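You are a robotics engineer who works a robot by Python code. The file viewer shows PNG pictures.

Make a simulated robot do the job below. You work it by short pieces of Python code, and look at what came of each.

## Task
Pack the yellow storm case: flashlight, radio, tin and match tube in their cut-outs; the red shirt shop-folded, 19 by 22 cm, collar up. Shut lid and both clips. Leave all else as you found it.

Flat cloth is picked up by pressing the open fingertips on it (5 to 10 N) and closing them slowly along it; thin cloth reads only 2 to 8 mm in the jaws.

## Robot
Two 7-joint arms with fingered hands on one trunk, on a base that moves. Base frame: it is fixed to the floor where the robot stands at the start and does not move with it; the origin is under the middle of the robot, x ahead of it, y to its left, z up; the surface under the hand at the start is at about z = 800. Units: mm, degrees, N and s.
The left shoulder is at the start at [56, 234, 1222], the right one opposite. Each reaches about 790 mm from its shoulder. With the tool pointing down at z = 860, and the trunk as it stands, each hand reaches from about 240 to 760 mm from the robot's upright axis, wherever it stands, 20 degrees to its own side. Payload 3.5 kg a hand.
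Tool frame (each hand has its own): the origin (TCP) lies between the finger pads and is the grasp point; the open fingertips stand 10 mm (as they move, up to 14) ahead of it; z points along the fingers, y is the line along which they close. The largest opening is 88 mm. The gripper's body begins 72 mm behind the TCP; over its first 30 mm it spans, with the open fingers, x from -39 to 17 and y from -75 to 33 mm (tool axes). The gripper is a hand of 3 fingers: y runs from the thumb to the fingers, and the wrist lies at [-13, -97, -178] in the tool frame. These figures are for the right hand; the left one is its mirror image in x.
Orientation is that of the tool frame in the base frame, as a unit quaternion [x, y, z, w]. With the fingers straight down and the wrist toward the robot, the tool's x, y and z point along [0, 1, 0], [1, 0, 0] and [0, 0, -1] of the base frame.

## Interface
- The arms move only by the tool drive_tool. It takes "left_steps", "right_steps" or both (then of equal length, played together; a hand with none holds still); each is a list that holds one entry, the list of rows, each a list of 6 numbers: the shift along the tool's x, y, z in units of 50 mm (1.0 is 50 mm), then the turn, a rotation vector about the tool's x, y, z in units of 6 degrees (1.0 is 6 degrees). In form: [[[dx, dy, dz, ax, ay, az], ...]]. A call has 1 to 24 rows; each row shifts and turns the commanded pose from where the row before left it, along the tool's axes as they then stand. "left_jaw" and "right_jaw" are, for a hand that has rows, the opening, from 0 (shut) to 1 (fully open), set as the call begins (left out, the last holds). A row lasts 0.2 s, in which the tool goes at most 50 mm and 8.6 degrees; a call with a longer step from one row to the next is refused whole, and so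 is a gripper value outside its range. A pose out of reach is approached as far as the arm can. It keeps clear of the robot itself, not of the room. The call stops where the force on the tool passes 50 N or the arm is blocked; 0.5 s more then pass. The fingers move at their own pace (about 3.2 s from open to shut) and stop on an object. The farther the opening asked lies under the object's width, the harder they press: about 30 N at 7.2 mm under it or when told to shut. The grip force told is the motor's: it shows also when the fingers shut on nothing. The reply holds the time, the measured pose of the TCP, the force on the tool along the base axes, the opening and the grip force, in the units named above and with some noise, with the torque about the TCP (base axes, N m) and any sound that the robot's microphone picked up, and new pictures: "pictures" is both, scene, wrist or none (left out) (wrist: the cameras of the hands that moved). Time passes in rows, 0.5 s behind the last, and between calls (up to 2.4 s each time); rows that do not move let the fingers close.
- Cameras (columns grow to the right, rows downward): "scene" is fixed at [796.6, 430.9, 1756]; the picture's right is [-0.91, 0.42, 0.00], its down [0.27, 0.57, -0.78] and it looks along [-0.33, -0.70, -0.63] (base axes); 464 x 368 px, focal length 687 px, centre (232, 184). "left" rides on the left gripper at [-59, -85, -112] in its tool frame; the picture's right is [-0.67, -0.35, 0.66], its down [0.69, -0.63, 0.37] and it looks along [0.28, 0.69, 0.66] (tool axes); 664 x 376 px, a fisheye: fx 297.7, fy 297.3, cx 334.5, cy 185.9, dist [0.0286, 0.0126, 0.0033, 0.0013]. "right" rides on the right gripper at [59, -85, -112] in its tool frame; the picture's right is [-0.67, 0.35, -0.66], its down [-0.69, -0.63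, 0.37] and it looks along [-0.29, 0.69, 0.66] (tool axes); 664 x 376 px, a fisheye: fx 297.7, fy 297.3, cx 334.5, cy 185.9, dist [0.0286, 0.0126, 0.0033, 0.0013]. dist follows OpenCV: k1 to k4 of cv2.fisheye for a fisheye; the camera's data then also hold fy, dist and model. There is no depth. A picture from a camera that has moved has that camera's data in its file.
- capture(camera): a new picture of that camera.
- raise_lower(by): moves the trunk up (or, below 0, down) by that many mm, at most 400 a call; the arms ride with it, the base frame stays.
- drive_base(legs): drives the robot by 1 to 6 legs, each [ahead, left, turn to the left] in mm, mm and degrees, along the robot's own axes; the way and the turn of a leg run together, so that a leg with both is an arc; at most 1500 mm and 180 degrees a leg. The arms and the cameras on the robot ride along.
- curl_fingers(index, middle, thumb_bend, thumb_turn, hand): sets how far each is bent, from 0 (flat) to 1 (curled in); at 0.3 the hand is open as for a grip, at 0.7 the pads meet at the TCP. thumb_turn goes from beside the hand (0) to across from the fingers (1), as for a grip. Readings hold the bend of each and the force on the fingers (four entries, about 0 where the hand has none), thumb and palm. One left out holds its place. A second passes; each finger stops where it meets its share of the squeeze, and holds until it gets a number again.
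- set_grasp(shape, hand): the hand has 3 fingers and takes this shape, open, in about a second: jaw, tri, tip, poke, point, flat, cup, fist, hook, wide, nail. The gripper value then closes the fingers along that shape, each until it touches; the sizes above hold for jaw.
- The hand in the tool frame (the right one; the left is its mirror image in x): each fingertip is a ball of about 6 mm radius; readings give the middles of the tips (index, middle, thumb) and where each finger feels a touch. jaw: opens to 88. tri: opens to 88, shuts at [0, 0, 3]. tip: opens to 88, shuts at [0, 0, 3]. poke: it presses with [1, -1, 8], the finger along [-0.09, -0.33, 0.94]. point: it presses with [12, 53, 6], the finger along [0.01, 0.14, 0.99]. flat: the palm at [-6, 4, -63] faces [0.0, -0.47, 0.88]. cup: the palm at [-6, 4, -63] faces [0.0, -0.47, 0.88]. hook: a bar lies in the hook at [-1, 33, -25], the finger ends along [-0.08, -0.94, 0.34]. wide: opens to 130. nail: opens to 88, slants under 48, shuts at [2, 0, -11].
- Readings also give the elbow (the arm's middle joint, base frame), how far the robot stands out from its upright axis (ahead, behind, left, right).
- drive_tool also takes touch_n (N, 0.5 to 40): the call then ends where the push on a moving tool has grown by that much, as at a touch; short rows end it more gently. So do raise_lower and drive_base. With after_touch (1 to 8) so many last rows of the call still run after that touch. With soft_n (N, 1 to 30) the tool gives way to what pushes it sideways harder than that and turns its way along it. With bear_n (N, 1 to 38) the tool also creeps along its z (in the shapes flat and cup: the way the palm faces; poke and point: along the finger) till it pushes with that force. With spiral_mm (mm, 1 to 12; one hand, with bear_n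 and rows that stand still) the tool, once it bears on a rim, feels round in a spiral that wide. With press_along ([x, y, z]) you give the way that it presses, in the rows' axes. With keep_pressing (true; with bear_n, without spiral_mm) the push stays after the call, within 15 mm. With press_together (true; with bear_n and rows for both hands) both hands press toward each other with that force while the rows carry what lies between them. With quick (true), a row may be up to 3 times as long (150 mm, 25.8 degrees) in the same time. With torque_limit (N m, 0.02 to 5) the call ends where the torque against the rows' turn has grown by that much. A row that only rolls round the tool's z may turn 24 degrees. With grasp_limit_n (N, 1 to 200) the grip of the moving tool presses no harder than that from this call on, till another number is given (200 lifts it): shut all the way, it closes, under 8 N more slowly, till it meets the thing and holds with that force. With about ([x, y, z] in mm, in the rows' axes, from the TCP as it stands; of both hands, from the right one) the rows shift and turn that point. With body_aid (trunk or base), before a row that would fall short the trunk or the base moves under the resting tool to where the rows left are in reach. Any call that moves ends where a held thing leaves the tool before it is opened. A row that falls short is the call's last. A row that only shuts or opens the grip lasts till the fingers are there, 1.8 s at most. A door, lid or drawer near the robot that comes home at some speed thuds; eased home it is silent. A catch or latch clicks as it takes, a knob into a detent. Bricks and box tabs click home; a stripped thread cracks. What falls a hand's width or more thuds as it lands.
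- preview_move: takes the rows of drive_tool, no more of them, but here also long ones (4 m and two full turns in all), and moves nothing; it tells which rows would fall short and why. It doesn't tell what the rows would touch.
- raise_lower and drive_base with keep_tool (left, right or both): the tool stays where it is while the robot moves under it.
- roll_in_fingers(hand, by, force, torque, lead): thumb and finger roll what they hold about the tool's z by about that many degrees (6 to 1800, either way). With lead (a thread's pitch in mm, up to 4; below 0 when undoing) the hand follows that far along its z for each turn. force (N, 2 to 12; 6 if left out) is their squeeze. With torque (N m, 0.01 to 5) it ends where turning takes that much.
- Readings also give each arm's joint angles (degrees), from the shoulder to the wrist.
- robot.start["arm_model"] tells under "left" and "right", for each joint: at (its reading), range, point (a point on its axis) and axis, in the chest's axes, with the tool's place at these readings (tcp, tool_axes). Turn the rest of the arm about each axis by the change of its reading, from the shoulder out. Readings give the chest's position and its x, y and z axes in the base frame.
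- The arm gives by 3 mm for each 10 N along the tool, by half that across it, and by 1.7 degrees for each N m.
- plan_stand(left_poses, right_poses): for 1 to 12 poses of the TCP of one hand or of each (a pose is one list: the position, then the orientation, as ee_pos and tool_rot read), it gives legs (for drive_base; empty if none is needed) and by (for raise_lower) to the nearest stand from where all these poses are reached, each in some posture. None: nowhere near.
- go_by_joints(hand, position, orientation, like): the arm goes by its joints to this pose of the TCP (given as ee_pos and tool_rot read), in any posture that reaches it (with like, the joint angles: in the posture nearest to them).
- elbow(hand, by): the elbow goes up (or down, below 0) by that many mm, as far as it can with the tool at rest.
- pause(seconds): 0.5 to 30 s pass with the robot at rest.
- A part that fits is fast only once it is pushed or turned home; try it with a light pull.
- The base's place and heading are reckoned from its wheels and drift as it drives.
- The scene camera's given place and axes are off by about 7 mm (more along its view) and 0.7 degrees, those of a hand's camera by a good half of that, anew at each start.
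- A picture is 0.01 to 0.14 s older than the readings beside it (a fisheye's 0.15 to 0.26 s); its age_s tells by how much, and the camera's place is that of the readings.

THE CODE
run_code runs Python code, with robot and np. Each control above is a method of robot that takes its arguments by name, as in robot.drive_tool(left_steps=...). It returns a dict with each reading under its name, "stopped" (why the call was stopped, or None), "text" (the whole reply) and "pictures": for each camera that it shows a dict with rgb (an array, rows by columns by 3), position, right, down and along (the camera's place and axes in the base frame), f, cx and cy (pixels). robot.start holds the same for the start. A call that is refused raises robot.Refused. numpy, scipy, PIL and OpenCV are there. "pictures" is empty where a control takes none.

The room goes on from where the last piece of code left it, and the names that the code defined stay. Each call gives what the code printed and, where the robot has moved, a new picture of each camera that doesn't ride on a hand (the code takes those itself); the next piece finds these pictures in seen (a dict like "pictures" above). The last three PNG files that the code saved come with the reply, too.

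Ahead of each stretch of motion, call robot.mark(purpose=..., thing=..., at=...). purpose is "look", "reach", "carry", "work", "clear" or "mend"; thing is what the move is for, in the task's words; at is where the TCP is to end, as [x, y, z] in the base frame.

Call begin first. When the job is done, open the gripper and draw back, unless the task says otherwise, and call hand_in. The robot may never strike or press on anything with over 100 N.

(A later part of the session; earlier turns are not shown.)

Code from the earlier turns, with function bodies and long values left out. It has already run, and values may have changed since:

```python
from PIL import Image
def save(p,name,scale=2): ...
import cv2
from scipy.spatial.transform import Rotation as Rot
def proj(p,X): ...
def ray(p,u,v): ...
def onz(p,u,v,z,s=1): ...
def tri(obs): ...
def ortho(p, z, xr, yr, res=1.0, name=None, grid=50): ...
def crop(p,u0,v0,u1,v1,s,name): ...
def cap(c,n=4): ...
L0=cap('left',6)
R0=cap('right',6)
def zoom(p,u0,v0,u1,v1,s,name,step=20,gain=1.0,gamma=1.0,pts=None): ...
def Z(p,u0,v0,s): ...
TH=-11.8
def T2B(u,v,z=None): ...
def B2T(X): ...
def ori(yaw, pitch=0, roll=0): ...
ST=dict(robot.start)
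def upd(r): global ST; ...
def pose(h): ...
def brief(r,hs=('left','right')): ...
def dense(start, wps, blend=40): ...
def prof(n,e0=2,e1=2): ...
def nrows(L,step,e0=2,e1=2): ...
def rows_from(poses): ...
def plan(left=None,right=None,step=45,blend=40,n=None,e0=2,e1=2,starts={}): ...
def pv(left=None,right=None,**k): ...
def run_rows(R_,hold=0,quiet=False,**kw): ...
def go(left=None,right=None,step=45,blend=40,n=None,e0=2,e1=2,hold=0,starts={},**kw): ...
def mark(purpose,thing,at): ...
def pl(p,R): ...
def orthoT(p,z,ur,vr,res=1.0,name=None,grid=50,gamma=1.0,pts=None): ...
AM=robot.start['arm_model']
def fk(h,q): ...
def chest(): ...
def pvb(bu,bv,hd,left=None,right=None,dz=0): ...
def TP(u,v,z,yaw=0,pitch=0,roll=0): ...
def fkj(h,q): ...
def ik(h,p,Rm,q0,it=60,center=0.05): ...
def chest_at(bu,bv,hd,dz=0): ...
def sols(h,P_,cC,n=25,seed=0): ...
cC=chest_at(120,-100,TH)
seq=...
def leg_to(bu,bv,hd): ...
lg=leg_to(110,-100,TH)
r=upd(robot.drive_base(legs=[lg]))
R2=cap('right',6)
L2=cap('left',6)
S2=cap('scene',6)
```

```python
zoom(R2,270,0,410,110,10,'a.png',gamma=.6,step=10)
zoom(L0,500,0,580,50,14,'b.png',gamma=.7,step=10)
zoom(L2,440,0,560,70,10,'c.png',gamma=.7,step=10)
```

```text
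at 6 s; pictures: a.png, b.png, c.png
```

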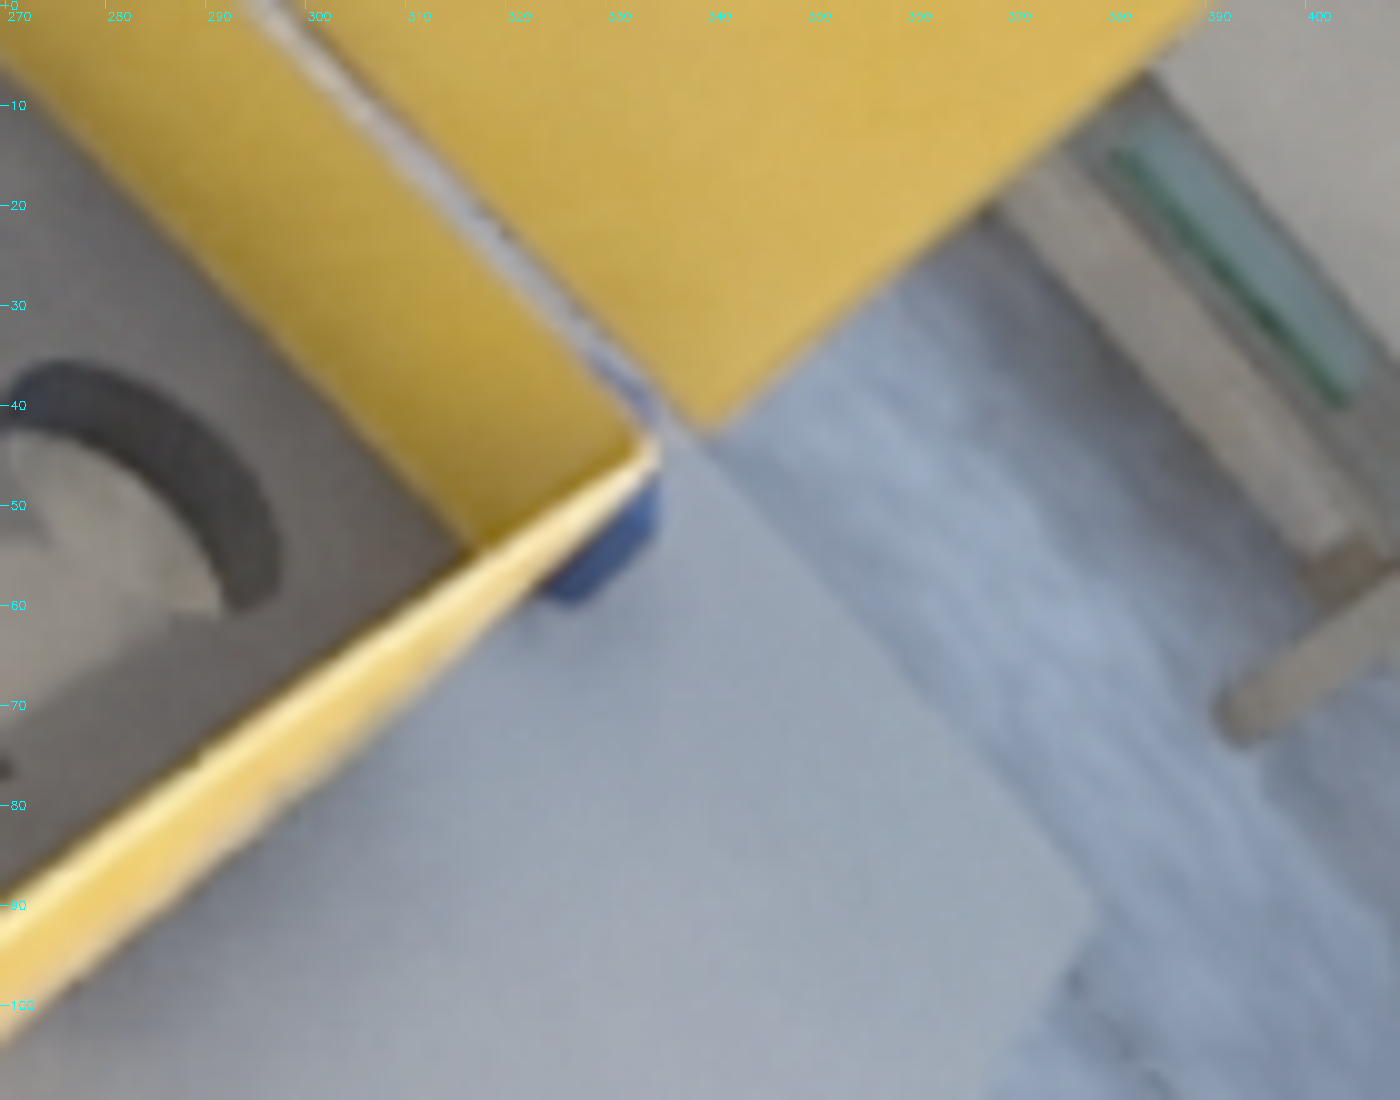

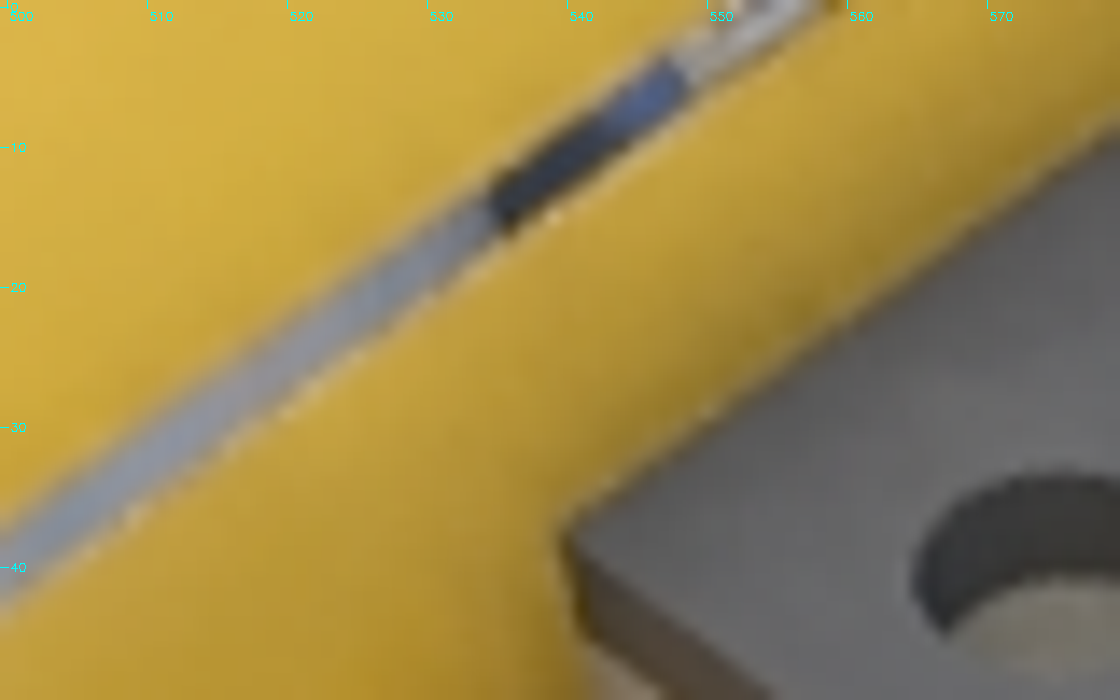

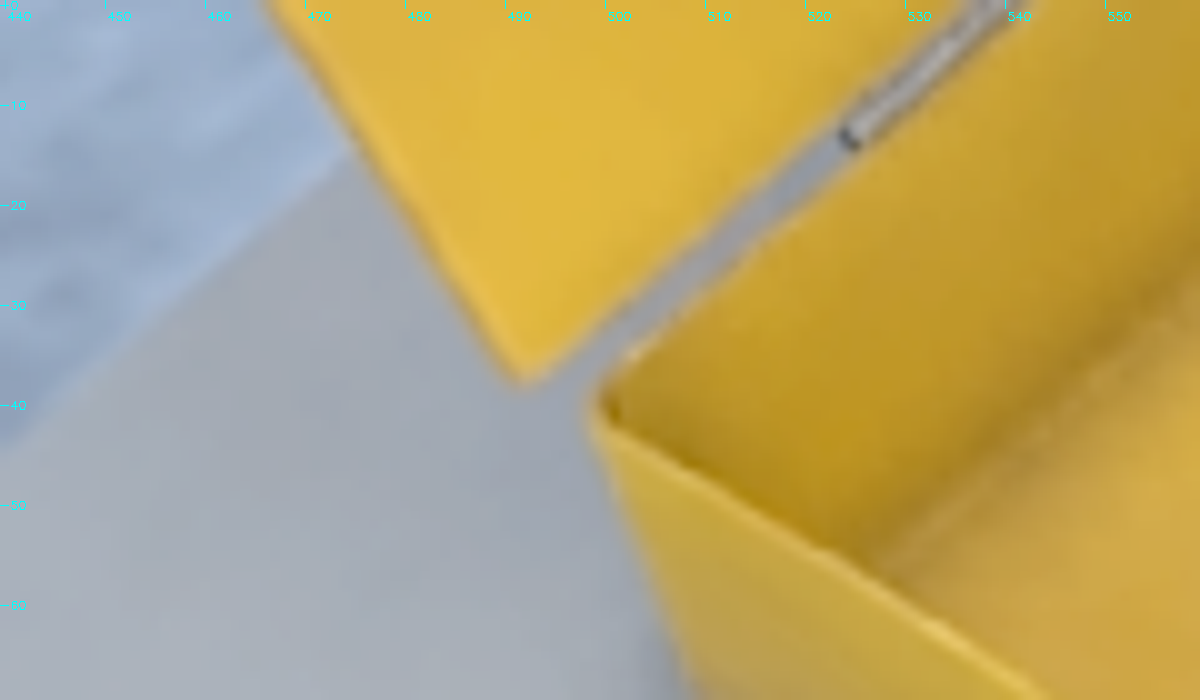

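```python
print('radio foot',B2T(onz(R2,326.5,59.5,800)))
for z in(830,850,870): print(z,B2T(onz(R2,335,53,z)),B2T(onz(R2,335,40,z)),'L0',B2T(onz(L0,535,14,z)),B2T(onz(L0,548,4.5,z)))
print('table corner',B2T(onz(R2,379,91,800)),B2T(onz(R2,205,375,800)))
for uv in[(322,187),(420,128),(560,50),(630,10)]:
    d=B2T(ray(R2,*uv));print(uv,np.degrees(np.arctan2(d[1],d[0])),np.degrees(np.arcsin(d[2])))
print(B2T(R2['position']),B2T(R0['position']))
for uv in[(545,179),(660,128)]:
    d=B2T(ray(R0,*uv));print(uv,np.degrees(np.arctan2(d[1],d[0])),np.degrees(np.arcsin(d[2])))
ims=[orthoT(p,0,(-1000,3500),(-3500,1000),5.0,None,500,.8) for p in (S2,R2)]
Image.fromarray(np.hstack(ims)).save('a.png')
```

```text
radio foot [ 991.1 -450.7  800. ]
830 [ 988.1 -453.2  830. ] [1037.6 -427.   830. ] L0 [ 951.8 -334.6  830. ] [ 951.5 -373.8  830. ]
850 [ 947.5 -455.1  850. ] [ 993.9 -430.6  850. ] L0 [ 930.8 -321.5  850. ] [ 930.5 -358.9  850. ]
870 [ 906.9 -457.   870. ] [ 950.2 -434.1  870. ] L0 [ 909.8 -308.3  870. ] [ 909.4 -344.1  870. ]
table corner [1096.9 -606.   800. ] [ 348.6 -606.6  800. ]
(322, 187) -20.670979990123357 -43.78388847095378
(420, 128) -20.211488378338807 -21.83608934601763
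(560, 50) -20.52935854999574 7.624010177445241
(630, 10) -20.460771665126543 20.8641166072677
[ 343.7 -483.  1147.6] [ 302.3 -332.3 1147.9]
(545, 179) -27.654245826423764 -4.706897793645081
(660, 128) -27.74290270143261 16.743666611601125
at 6 s; pictures: a.png
```

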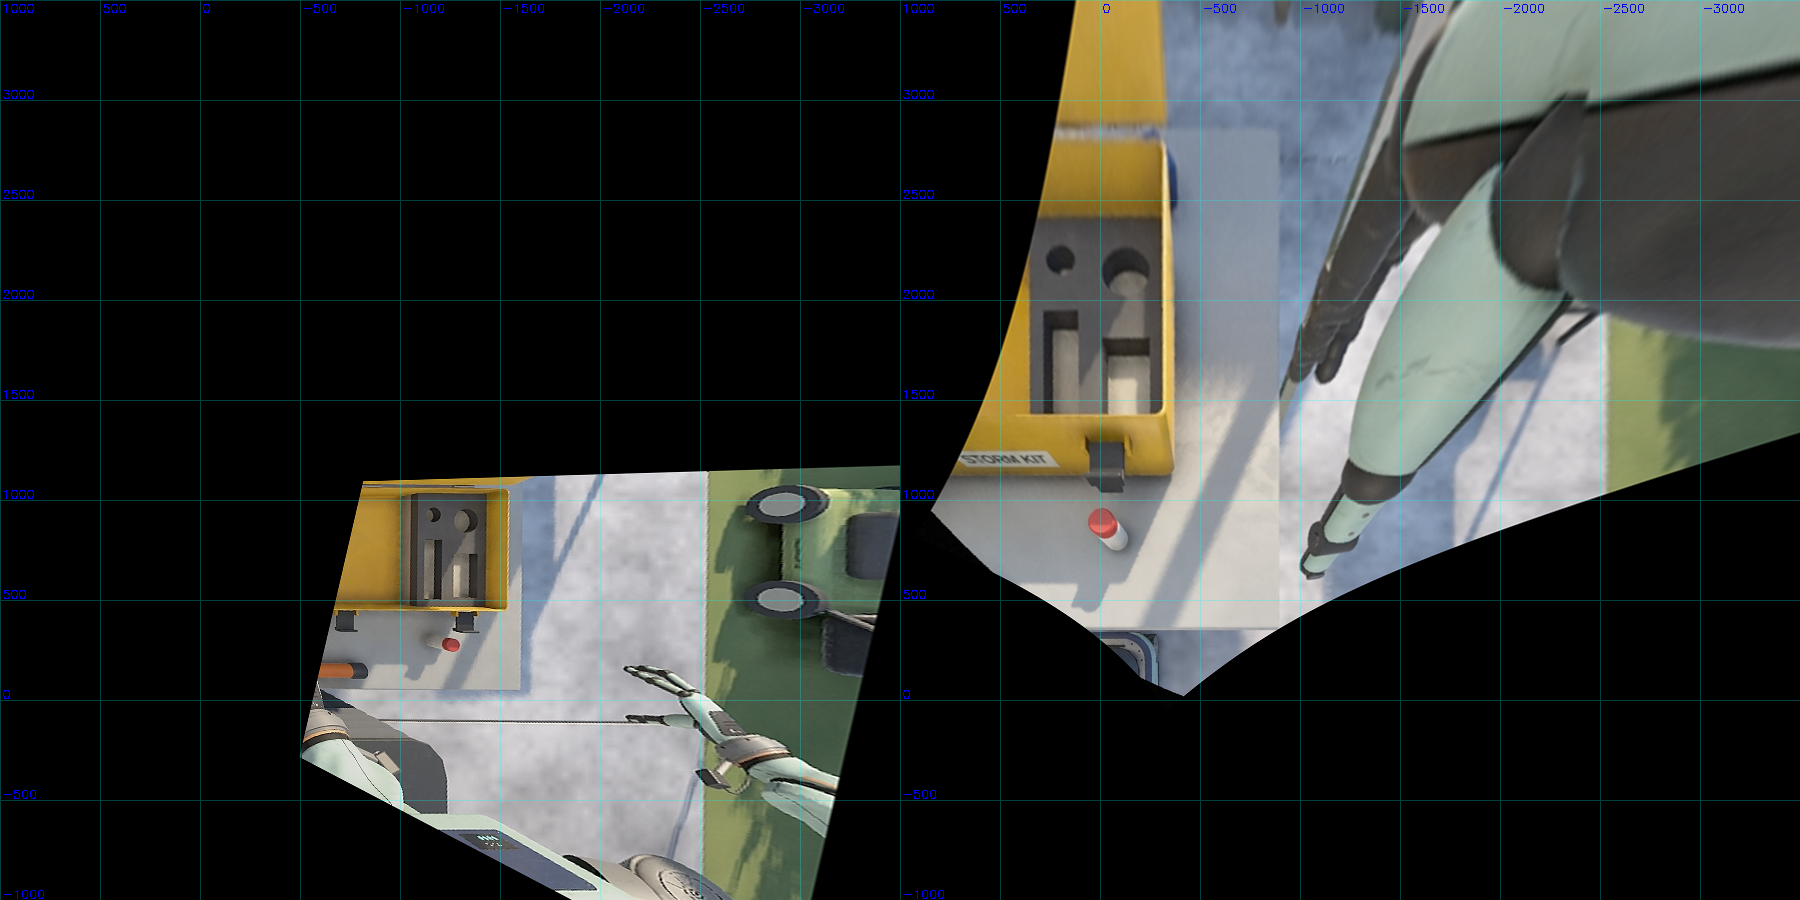

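```python
ims=[orthoT(p,820,(350,470),(-190,40),0.3,None,20,.7) for p in (S2,R0,L0)]
Image.fromarray(np.vstack(ims)).save('a.png')
ims=[orthoT(p,858,(560,890),(-470,-250),0.4,None,20,.6) for p in (S2,R2,L0)]
Image.fromarray(np.hstack(ims)).save('b.png')
```

```text
at 6 s; pictures: a.png, b.png
```

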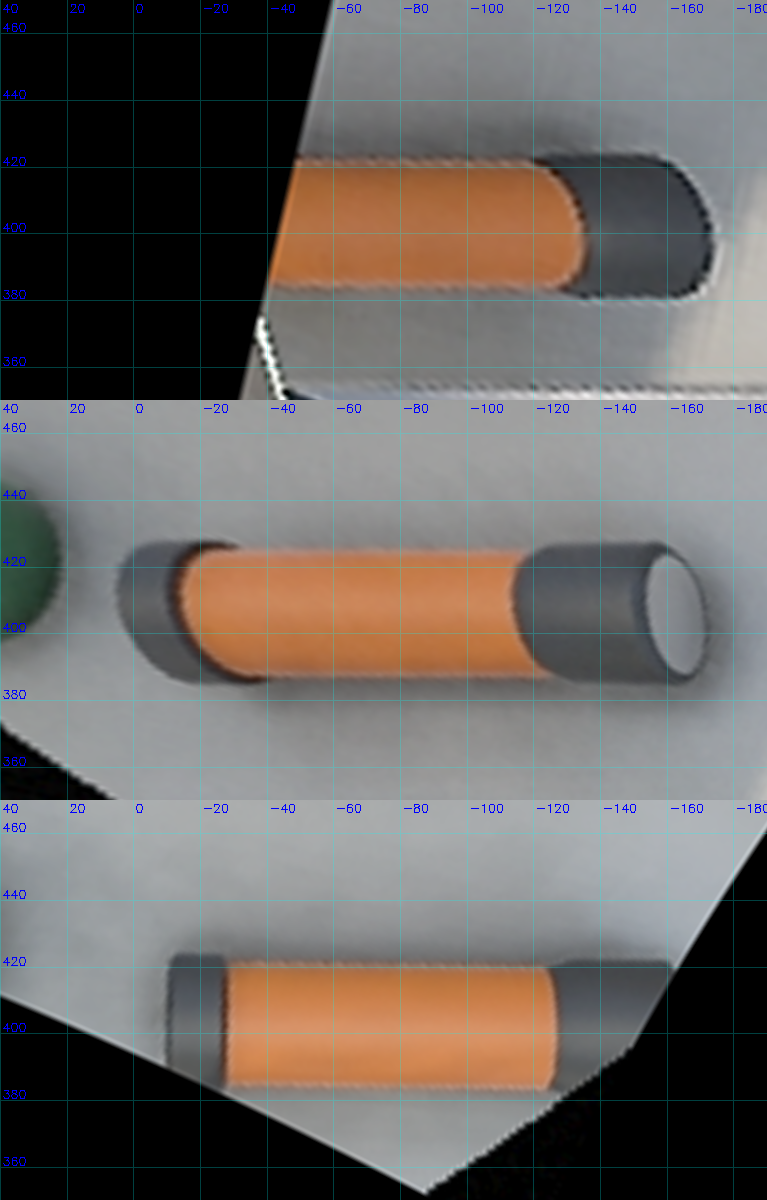

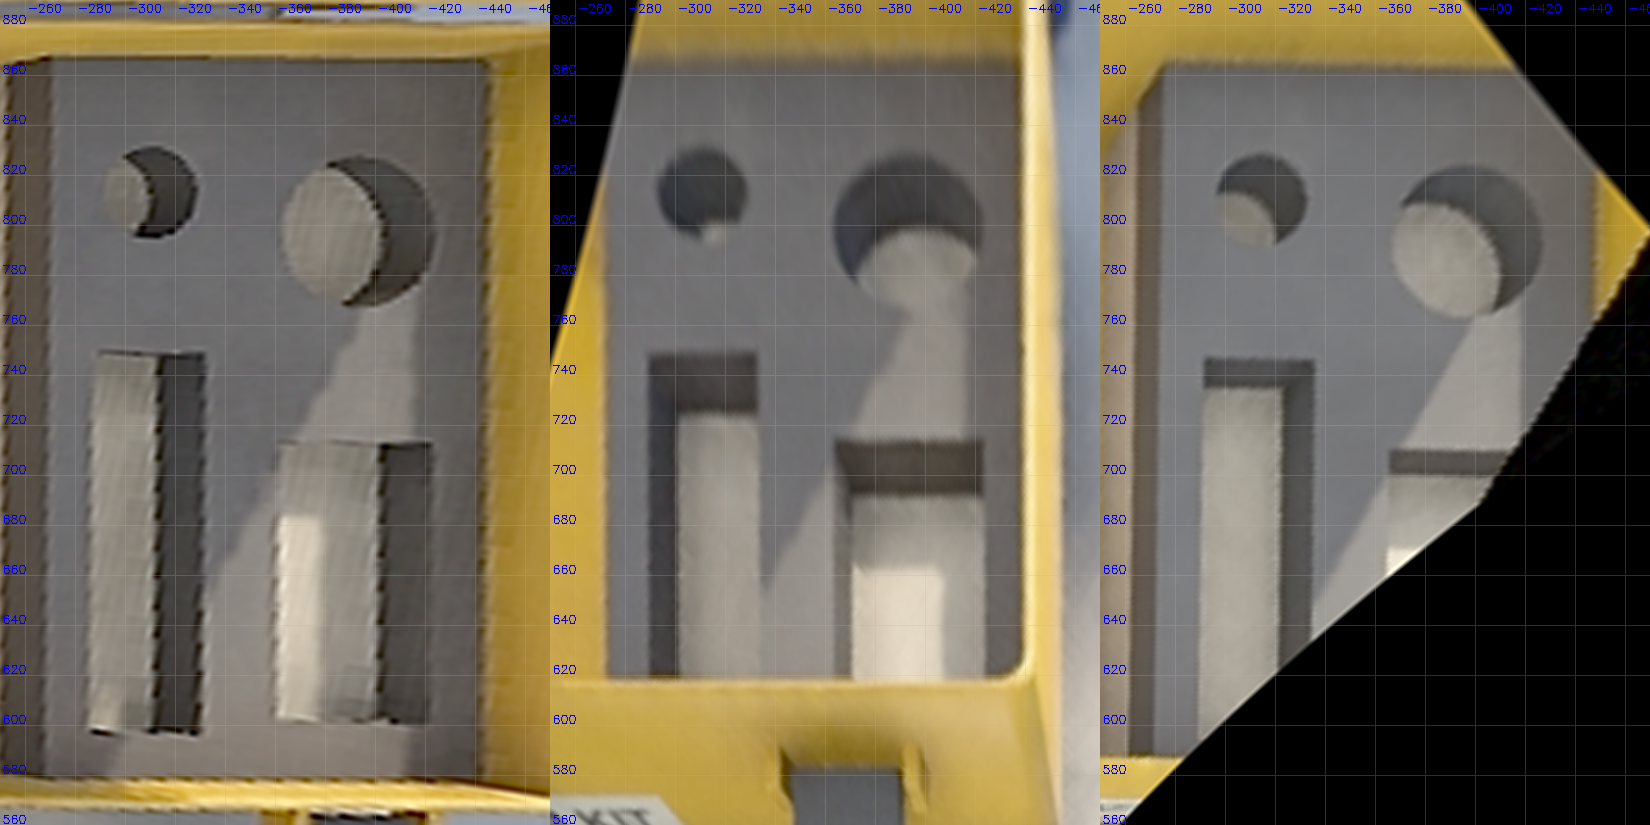

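```python
w=[TP(500,-400,985),TP(490,-240,955),TP(410,-90,915),TP(404,-85,885)]
pv(right=w,n=24)
```

```text
every row is in reach
right fingertips at the last pose, as now bent (base frame): [[426.0, -170.0, 884.0], [424.0, -184.0, 883.0], [328.0, -154.0, 885.0]]
at 6 s; pictures: scene
```

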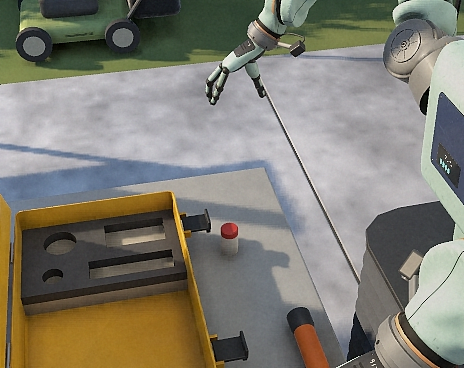

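```python
mark('reach','flashlight',T2B(404,-85,828))
r=go(right=w,right_jaw=0.7,blend=80)
print(r['right_joint angles'],B2T(r['right_elbow']),r['right_fingertips'],r['chest position'])
def shot(h,n=5):
    q=cap(h,n);q['tool']=pose(h);q['tips']=np.array(ST[h+'_fingertips']);q['base']=tuple(ST['robot x, y, heading']);return q
R3=shot('right');S3=cap('scene',5)
def tipsB(h):
    p,R=pose(h);return p+R.apply(np.array(ST[h+'_fingertips']))
zoom(R3,0,0,664,376,2,'a.png',step=0,pts=[[t] for t in tipsB('right')])
orthoT(R3,820,(350,480),(-190,140),0.3,'b.png',20,.7)
```

```text
t 8.8 stopped: None
  right pos [ 377.9 -163.5  884.8] T [403.3 -82.8 884.8] yaw -12.0 z [0.003, -0.003, -1.0] F [0.3, -1.5, 2.0] w 59.6 gf 0.1 ff [0.1, 0.0, 0.1, 0.0, 0.1, 0.0]
   right joints allow a turn about the tool's z of: [0.0, -100.0]
[65.9, 19.4, -88.9, 127.5, 80.7, -143.4, 171.4] [ 433.1 -351.9 1068. ] [[5.0, 35.6, 2.8], [-8.8, 36.3, 3.6], [-0.3, -37.0, 2.1]] [88.5, -116.3, 1204.8]
at 9 s; pictures: scene, a.png, b.png
```

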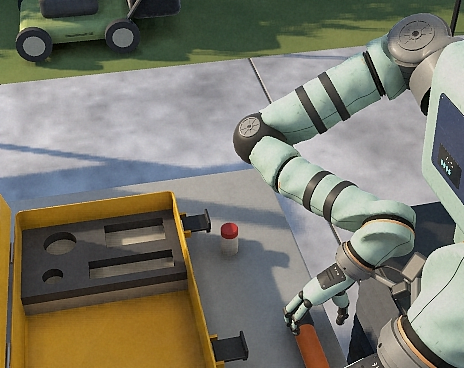

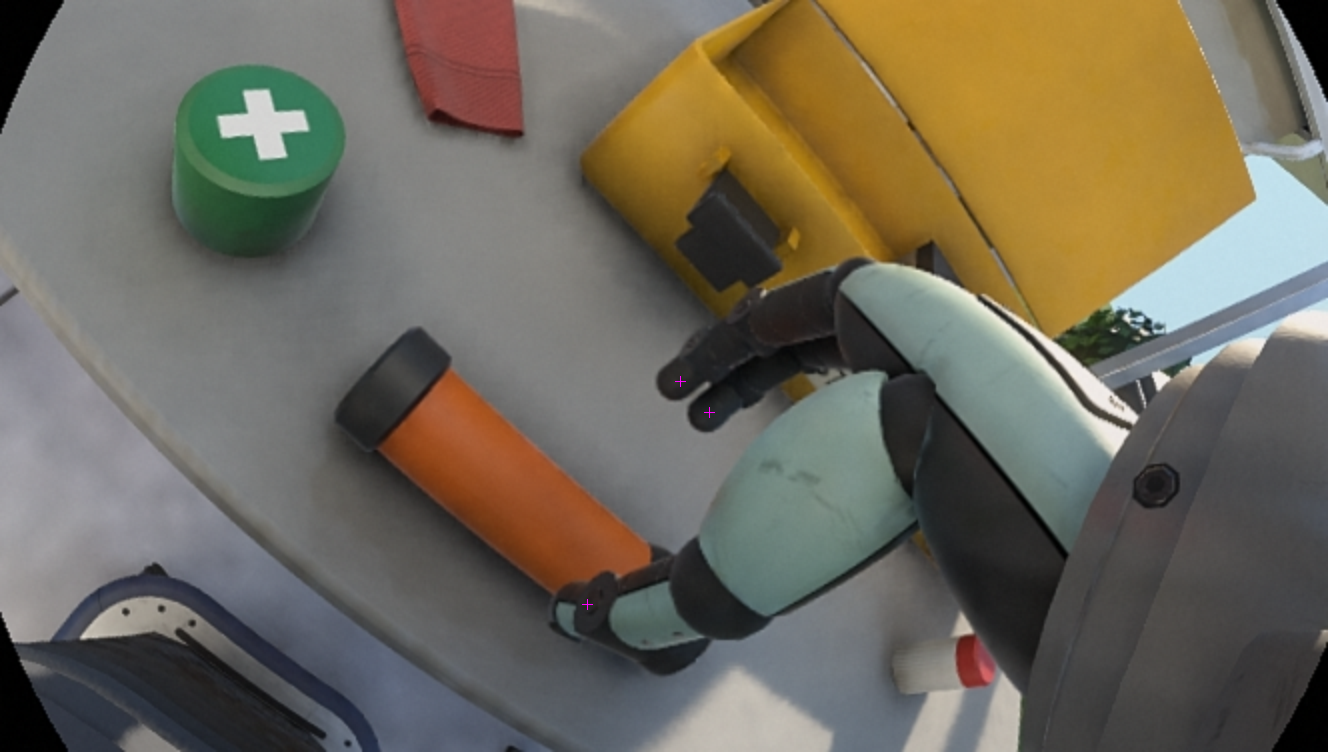

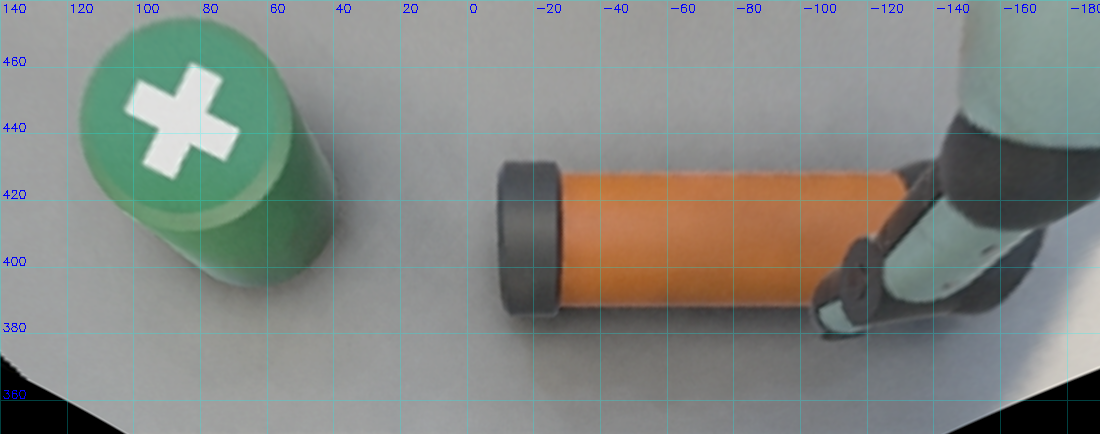

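```python
w=[TP(407,-85,860),TP(407,-85,826)]
r=pv(right=w,n=6)
if 'every row' in r['text']:
    r=go(right=w,step=22,e0=1,e1=2)
    r=run_rows({'right':[[0.]*6]},right_jaw=0.0,grasp_limit_n=25)
    print(r['right_fingertips'],r['right_joint angles'])
    R4=shot('right');save(R4,'a.png')
```

```text
every row is in reach
right fingertips at the last pose, as now bent (base frame): [[416.0, -170.0, 824.0], [414.0, -184.0, 824.0], [344.0, -160.0, 825.0]]
t 10.9 stopped: None
  right pos [ 379.4 -167.3  827.6] T [405.6 -86.2 827.6] yaw -11.4 z [-0.007, -0.001, -1.0] F [0.4, -0.5, 1.6] w 59.6 gf 0.1 ff [0.1, 0.0, 0.0, 0.0, 0.0, 0.1]
   right joints allow a turn about the tool's z of: [20.0, -190.0]
t 13.0 stopped: None
  right pos [ 379.5 -167.1  828.3] T [405.7 -86.  828.3] yaw -11.4 z [-0.007, -0.001, -1.0] F [0.4, -0.2, 3.5] w 27.4 gf 25.2 ff [12.4, 9.4, 0.1, 0.0, 20.2, 0.0]
   right joints allow a turn about the tool's z of: [20.0, -190.0]
[[3.8, 21.1, 2.3], [-10.2, 20.7, 2.9], [-0.2, -19.7, 2.2]] [57.2, 20.2, -91.6, 120.9, 61.6, -130.7, 157.2]
at 13 s; pictures: scene, a.png
```

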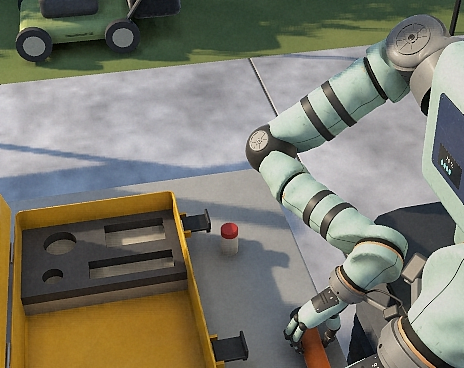

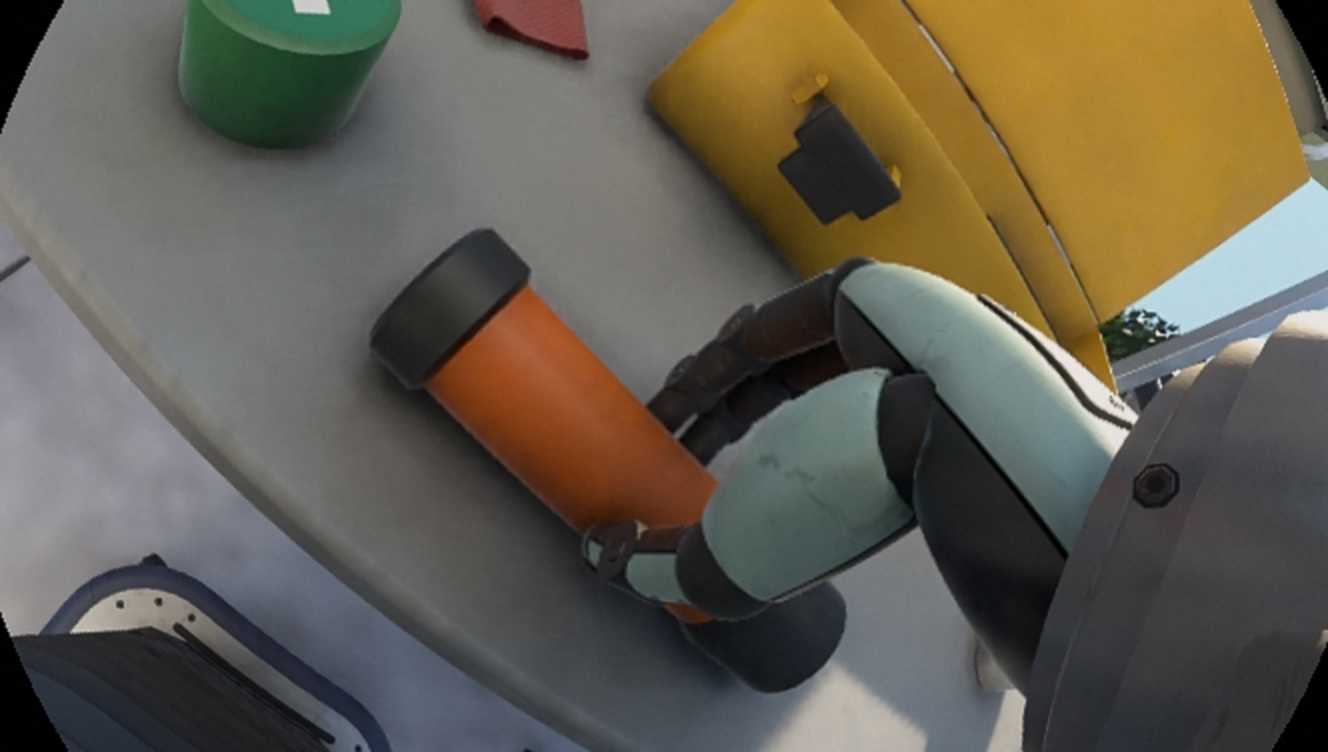

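```python
mark('carry','flashlight',T2B(672,-311,868))
r=go(right=[TP(406,-86,855)],step=15,e0=1,e1=1)
print(r['right_fingertips'])
R5=shot('right');save(R5,'a.png')
```

```text
t 14.0 stopped: None
  right pos [ 380.4 -167.3  854.4] T [406.6 -86.  854.4] yaw -11.9 z [0.003, 0.003, -1.0] F [0.4, -0.9, -2.2] w 26.3 gf 24.8 ff [11.7, 8.6, 0.0, 0.0, 18.3, 0.0]
   right joints allow a turn about the tool's z of: [10.0, -170.0]
[[4.3, 20.0, 1.5], [-10.2, 20.7, 2.9], [1.2, -18.5, 2.6]]
at 14 s; pictures: scene, a.png
```

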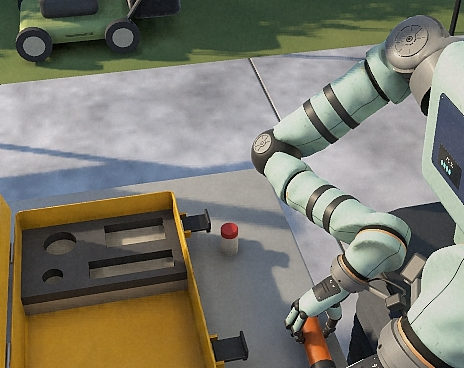

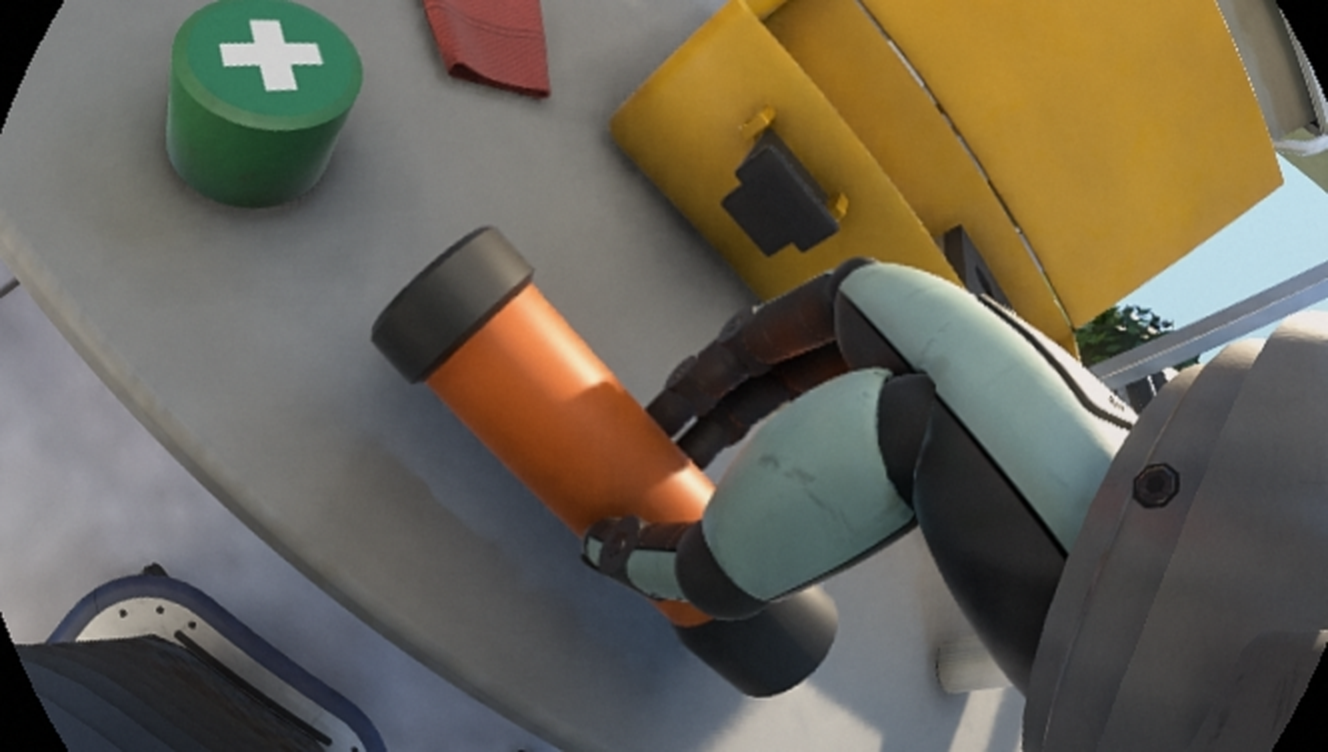

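```python
r=upd(robot.pause(seconds=1.0));brief(r,('right',));print(r['right_fingertips'])
w=[TP(415,-95,930,5),TP(520,-190,965,45),TP(655,-300,955,88),TP(672,-311,925,90)]
pv(right=w,n=24)
```

```text
t 15.0 stopped: None
  right pos [ 380.3 -167.3  854.3] T [406.5 -86.  854.3] yaw -11.9 z [0.003, 0.003, -1.0] F [0.4, -0.9, -2.0] w 25.2 gf 25.5 ff [11.8, 9.6, 0.1, 0.0, 19.5, 0.0]
[[6.0, 20.2, 3.0], [-10.2, 20.7, 2.9], [-0.7, -19.7, 1.7]]
every row is in reach
right fingertips at the last pose, as now bent (base frame): [[592.0, -421.0, 922.0], [608.0, -424.0, 922.0], [591.0, -462.0, 923.0]]
at 15 s; pictures: scene
```

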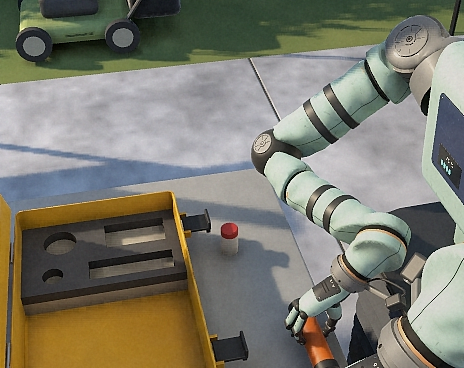

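```python
R6=shot('right')
def edge(p,u0,v0,u1,v1):
    t=np.linspace(0,1,200);uu=(u0+(u1-u0)*t).astype(np.float32);vv=(v0+(v1-v0)*t).astype(np.float32)
    a=cv2.remap(p['rgb'].astype(np.float32),uu[None],vv[None],cv2.INTER_LINEAR)[0];s=a[:,0]-a[:,2]
    m=s>(s.max()*.4);i=np.where(m)[0];L=np.hypot(u1-u0,v1-v0);return round(t[i[0]]*L,1),round(t[i[-1]]*L,1)
for p in(R4,R5,R6): print(edge(p,225,230,305,170),edge(p,250,260,330,195))
d=np.abs(R6['rgb'].astype(int)-R5['rgb'].astype(int)).sum(2)
Image.fromarray(np.clip(d*3,0,255).astype(np.uint8)).resize((1328,752)).save('a.png')
for i in range(3):
    r=robot.capture(camera='right');print(r.get('t'),r.get('right_grip_width'),r.get('right_fingertips'))
```

```text
(np.float64(19.6), np.float64(89.4)) (np.float64(24.3), np.float64(91.7))
(np.float64(19.6), np.float64(89.4)) (np.float64(22.8), np.float64(90.6))
(np.float64(13.1), np.float64(84.9)) (np.float64(19.2), np.float64(88.6))
None None None
None None None
None None None
at 15 s; pictures: a.png
```

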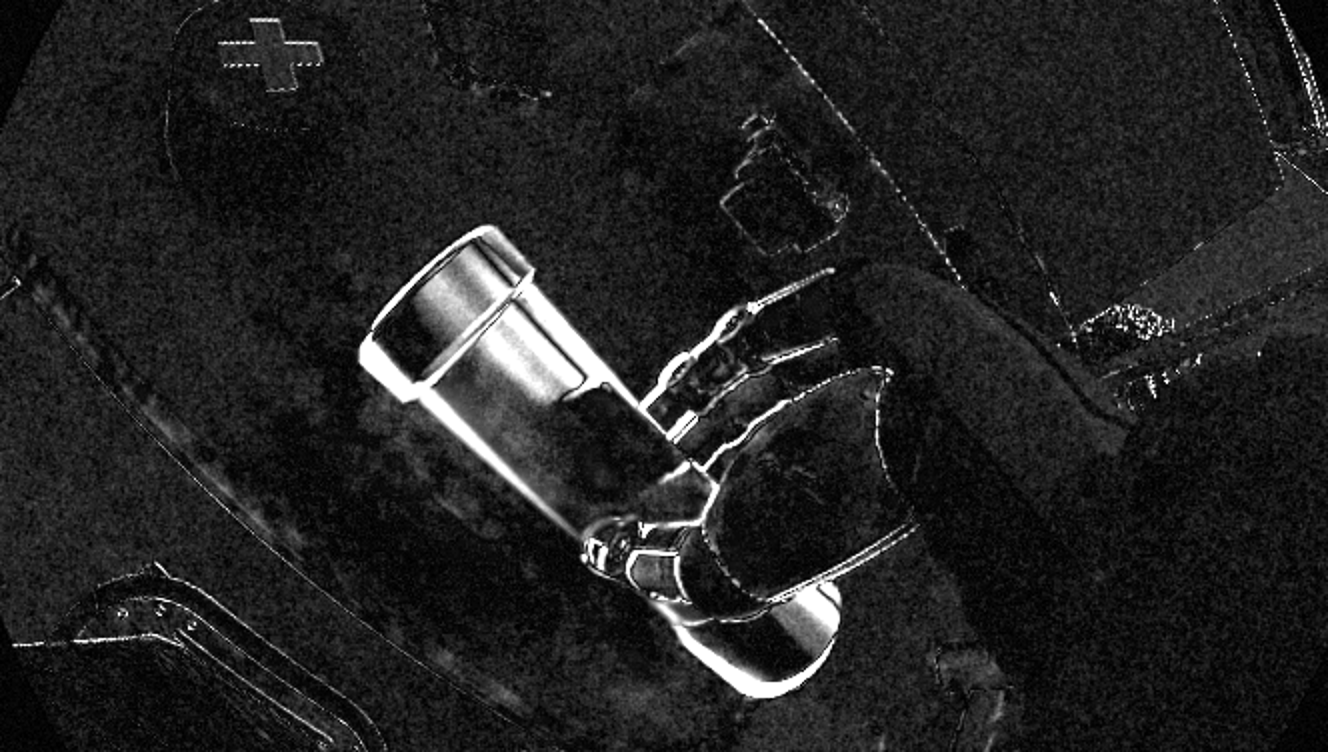

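```python
mark('mend','flashlight',T2B(406.5,-85.5,821))
r=go(right=[TP(406.5,-86,831)],step=14,e0=0,e1=1)
r=run_rows({'right':[[0.]*6]},right_jaw=0.56)
R6=shot('right',3)
orthoT(R6,820,(350,480),(-190,40),0.3,'b.png',20,.7)
save(R6,'a.png')
```

```text
t 15.8 stopped: None
  right pos [ 380.1 -167.5  831.3] T [406.3 -86.2 831.3] yaw -11.9 z [0.003, 0.003, -1.0] F [0.2, -0.2, 0.2] w 25.2 gf 25.0 ff [11.7, 9.7, 0.1, 0.0, 19.4, 0.1]
   right joints allow a turn about the tool's z of: [10.0, -190.0]
t 17.2 stopped: None
  right pos [ 379.8 -167.3  830.9] T [406.  -86.1 830.9] yaw -11.9 z [0.003, 0.003, -1.0] F [-0.5, -0.4, 1.6] w 49.6 gf 0.1 ff [0.0, 0.1, 0.0, 0.0, 0.0, 0.0]
   right joints allow a turn about the tool's z of: [10.0, -190.0]
at 17 s; pictures: scene, b.png, a.png
```

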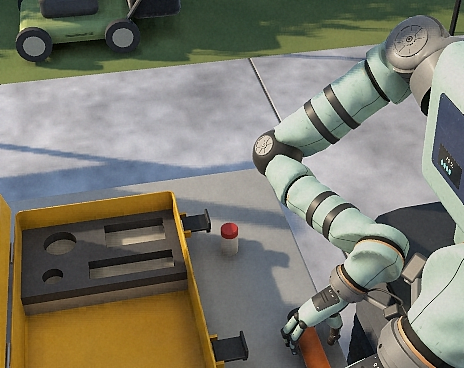

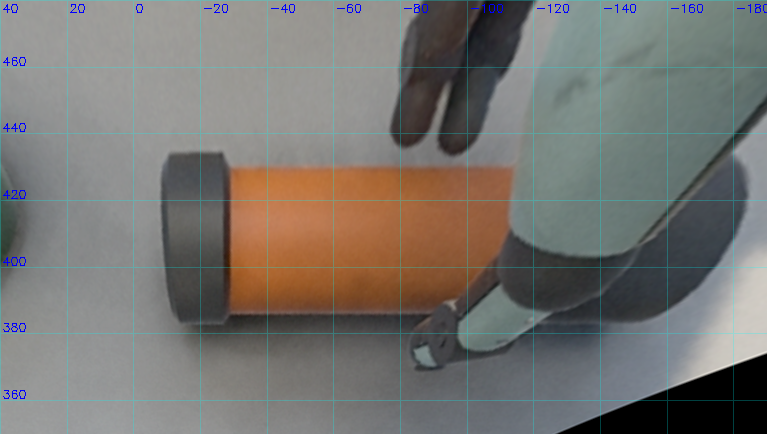

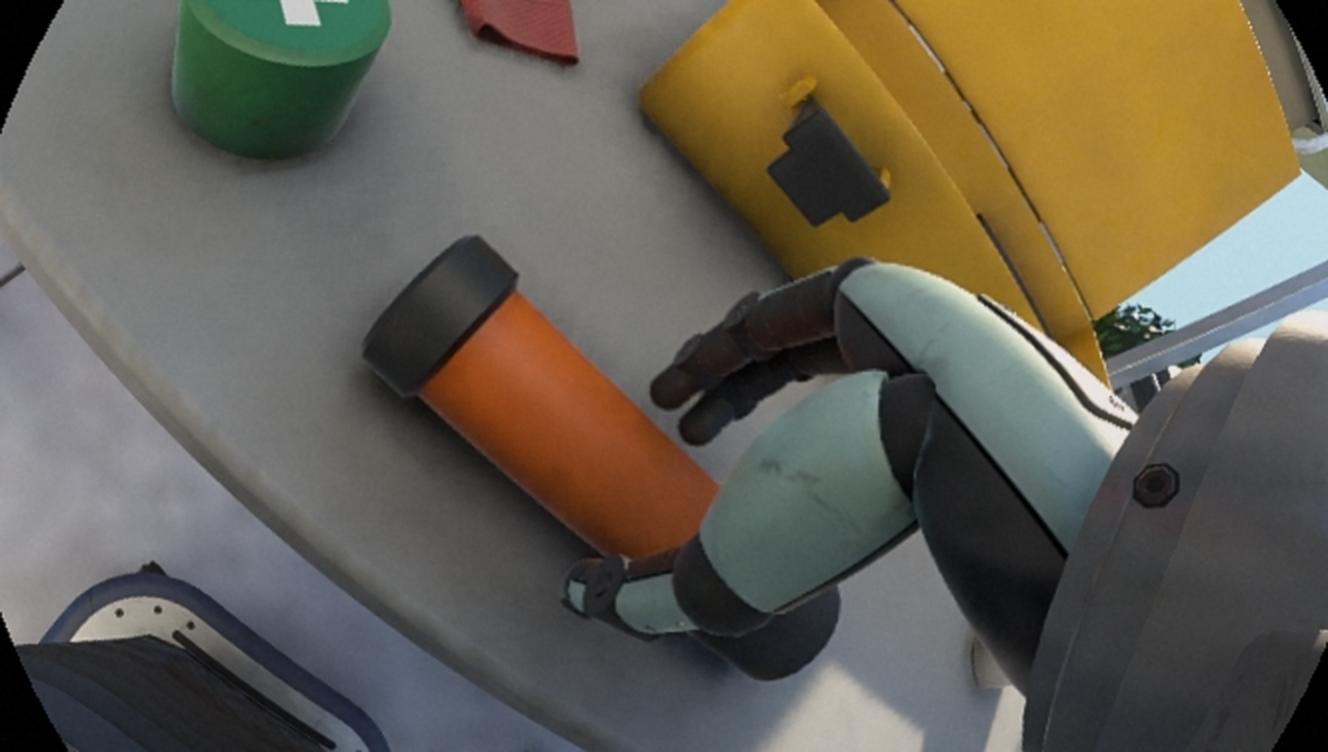

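```python
r=go(right=[TP(406.5,-87,820.5)],step=11,e0=0,e1=0)
r=run_rows({'right':[[0.]*6]},right_jaw=0.0,grasp_limit_n=25)
print(r['right_fingertips'])
R7=shot('right');save(R7,'a.png')
```

```text
t 17.9 stopped: None
  right pos [ 380.4 -168.7  820.7] T [406.9 -87.3 820.7] yaw -11.4 z [-0.003, -0.005, -1.0] F [-0.7, 0.0, 1.8] w 49.0 gf 0.1 ff [0.0, 0.0, 0.0, 0.0, 0.1, 0.0]
   right joints allow a turn about the tool's z of: [40.0, -190.0]
t 19.5 stopped: None
  right pos [ 380.4 -168.8  820.7] T [406.9 -87.4 820.7] yaw -11.4 z [-0.003, -0.005, -1.0] F [-0.4, -0.2, 1.8] w 25.5 gf 25.2 ff [15.1, 8.8, 0.0, 0.0, 23.6, 0.0]
   right joints allow a turn about the tool's z of: [40.0, -190.0]
[[3.4, 18.0, 3.3], [-8.6, 18.8, 3.3], [0.0, -23.0, 2.0]]
at 20 s; pictures: scene, a.png
```

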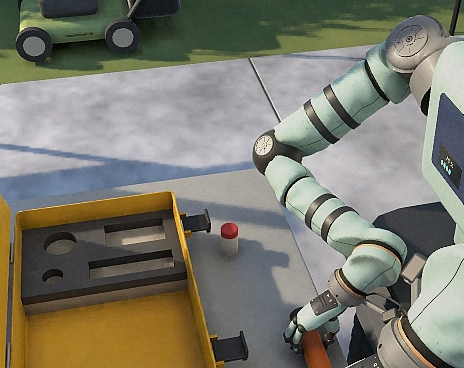

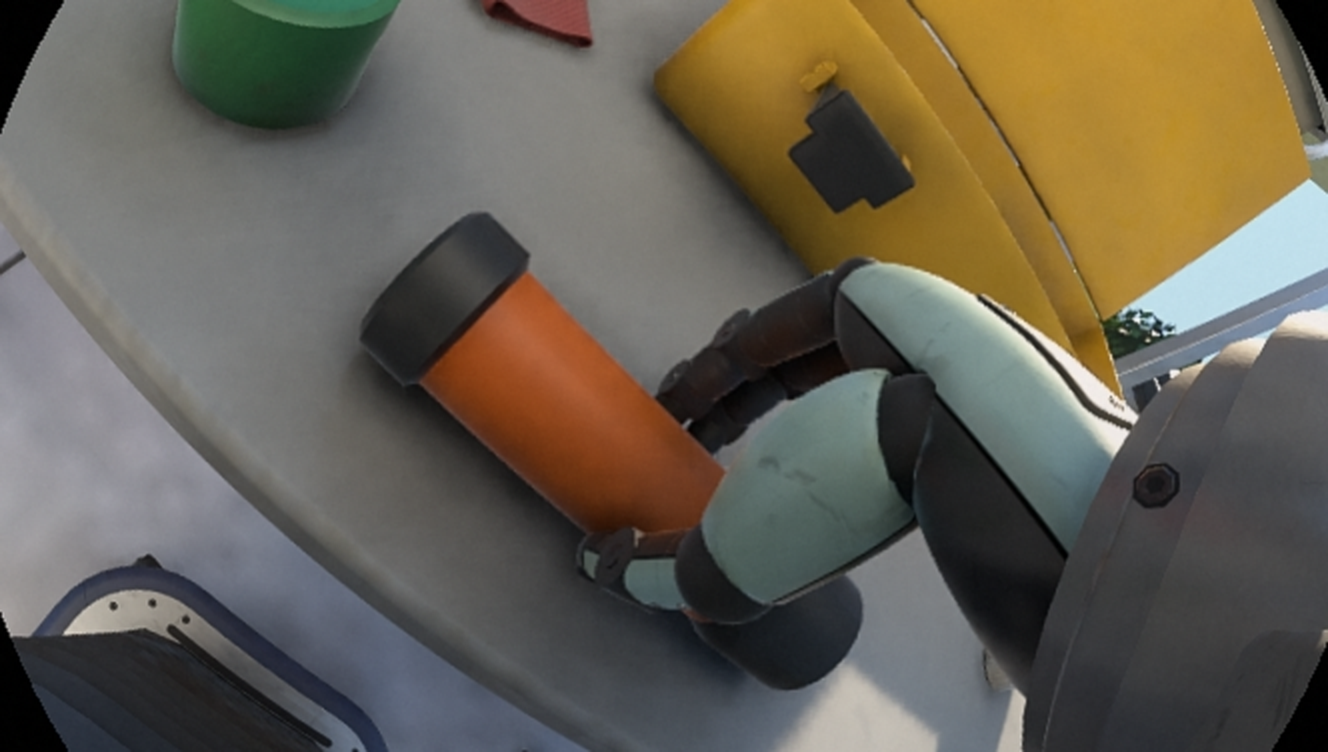

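```python
mark('carry','flashlight',T2B(672,-311,868))
w=[TP(410,-92,925,3),TP(520,-190,965,45),TP(660,-302,955,88),TP(674,-310,915,90)]
r=pv(right=w,n=24)
if 'every row' in r['text']:
    r=go(right=w,step=40,blend=60)
    print(r['right_fingertips'],r['right_joint angles'],r['chest position'])
    R8=shot('right');S8=cap('scene',5);save(R8,'a.png');zoom(S8,0,150,260,330,5,'b.png',gamma=.7)
```

```text
every row is in reach
right fingertips at the last pose, as now bent (base frame): [[595.0, -423.0, 912.0], [608.0, -425.0, 912.0], [591.0, -464.0, 912.0]]
t 24.6 stopped: None
  right pos [ 595.8 -442.4  914.6] T [ 673.7 -311.2  914.6] yaw 77.9 z [0.004, -0.0, -1.0] F [-0.2, 0.3, -1.9] w 23.0 gf 25.2 ff [13.3, 10.9, 0.0, 0.0, 24.2, 0.1]
   right joints allow a turn about the tool's z of: [160.0, -40.0]
[[6.2, 18.0, 3.1], [-8.6, 18.8, 3.3], [-2.4, -23.1, 1.9]] [60.8, 46.9, -49.4, 62.0, 131.2, -88.3, -47.4] [89.4, -117.5, 1204.6]
at 25 s; pictures: scene, a.png, b.png
```

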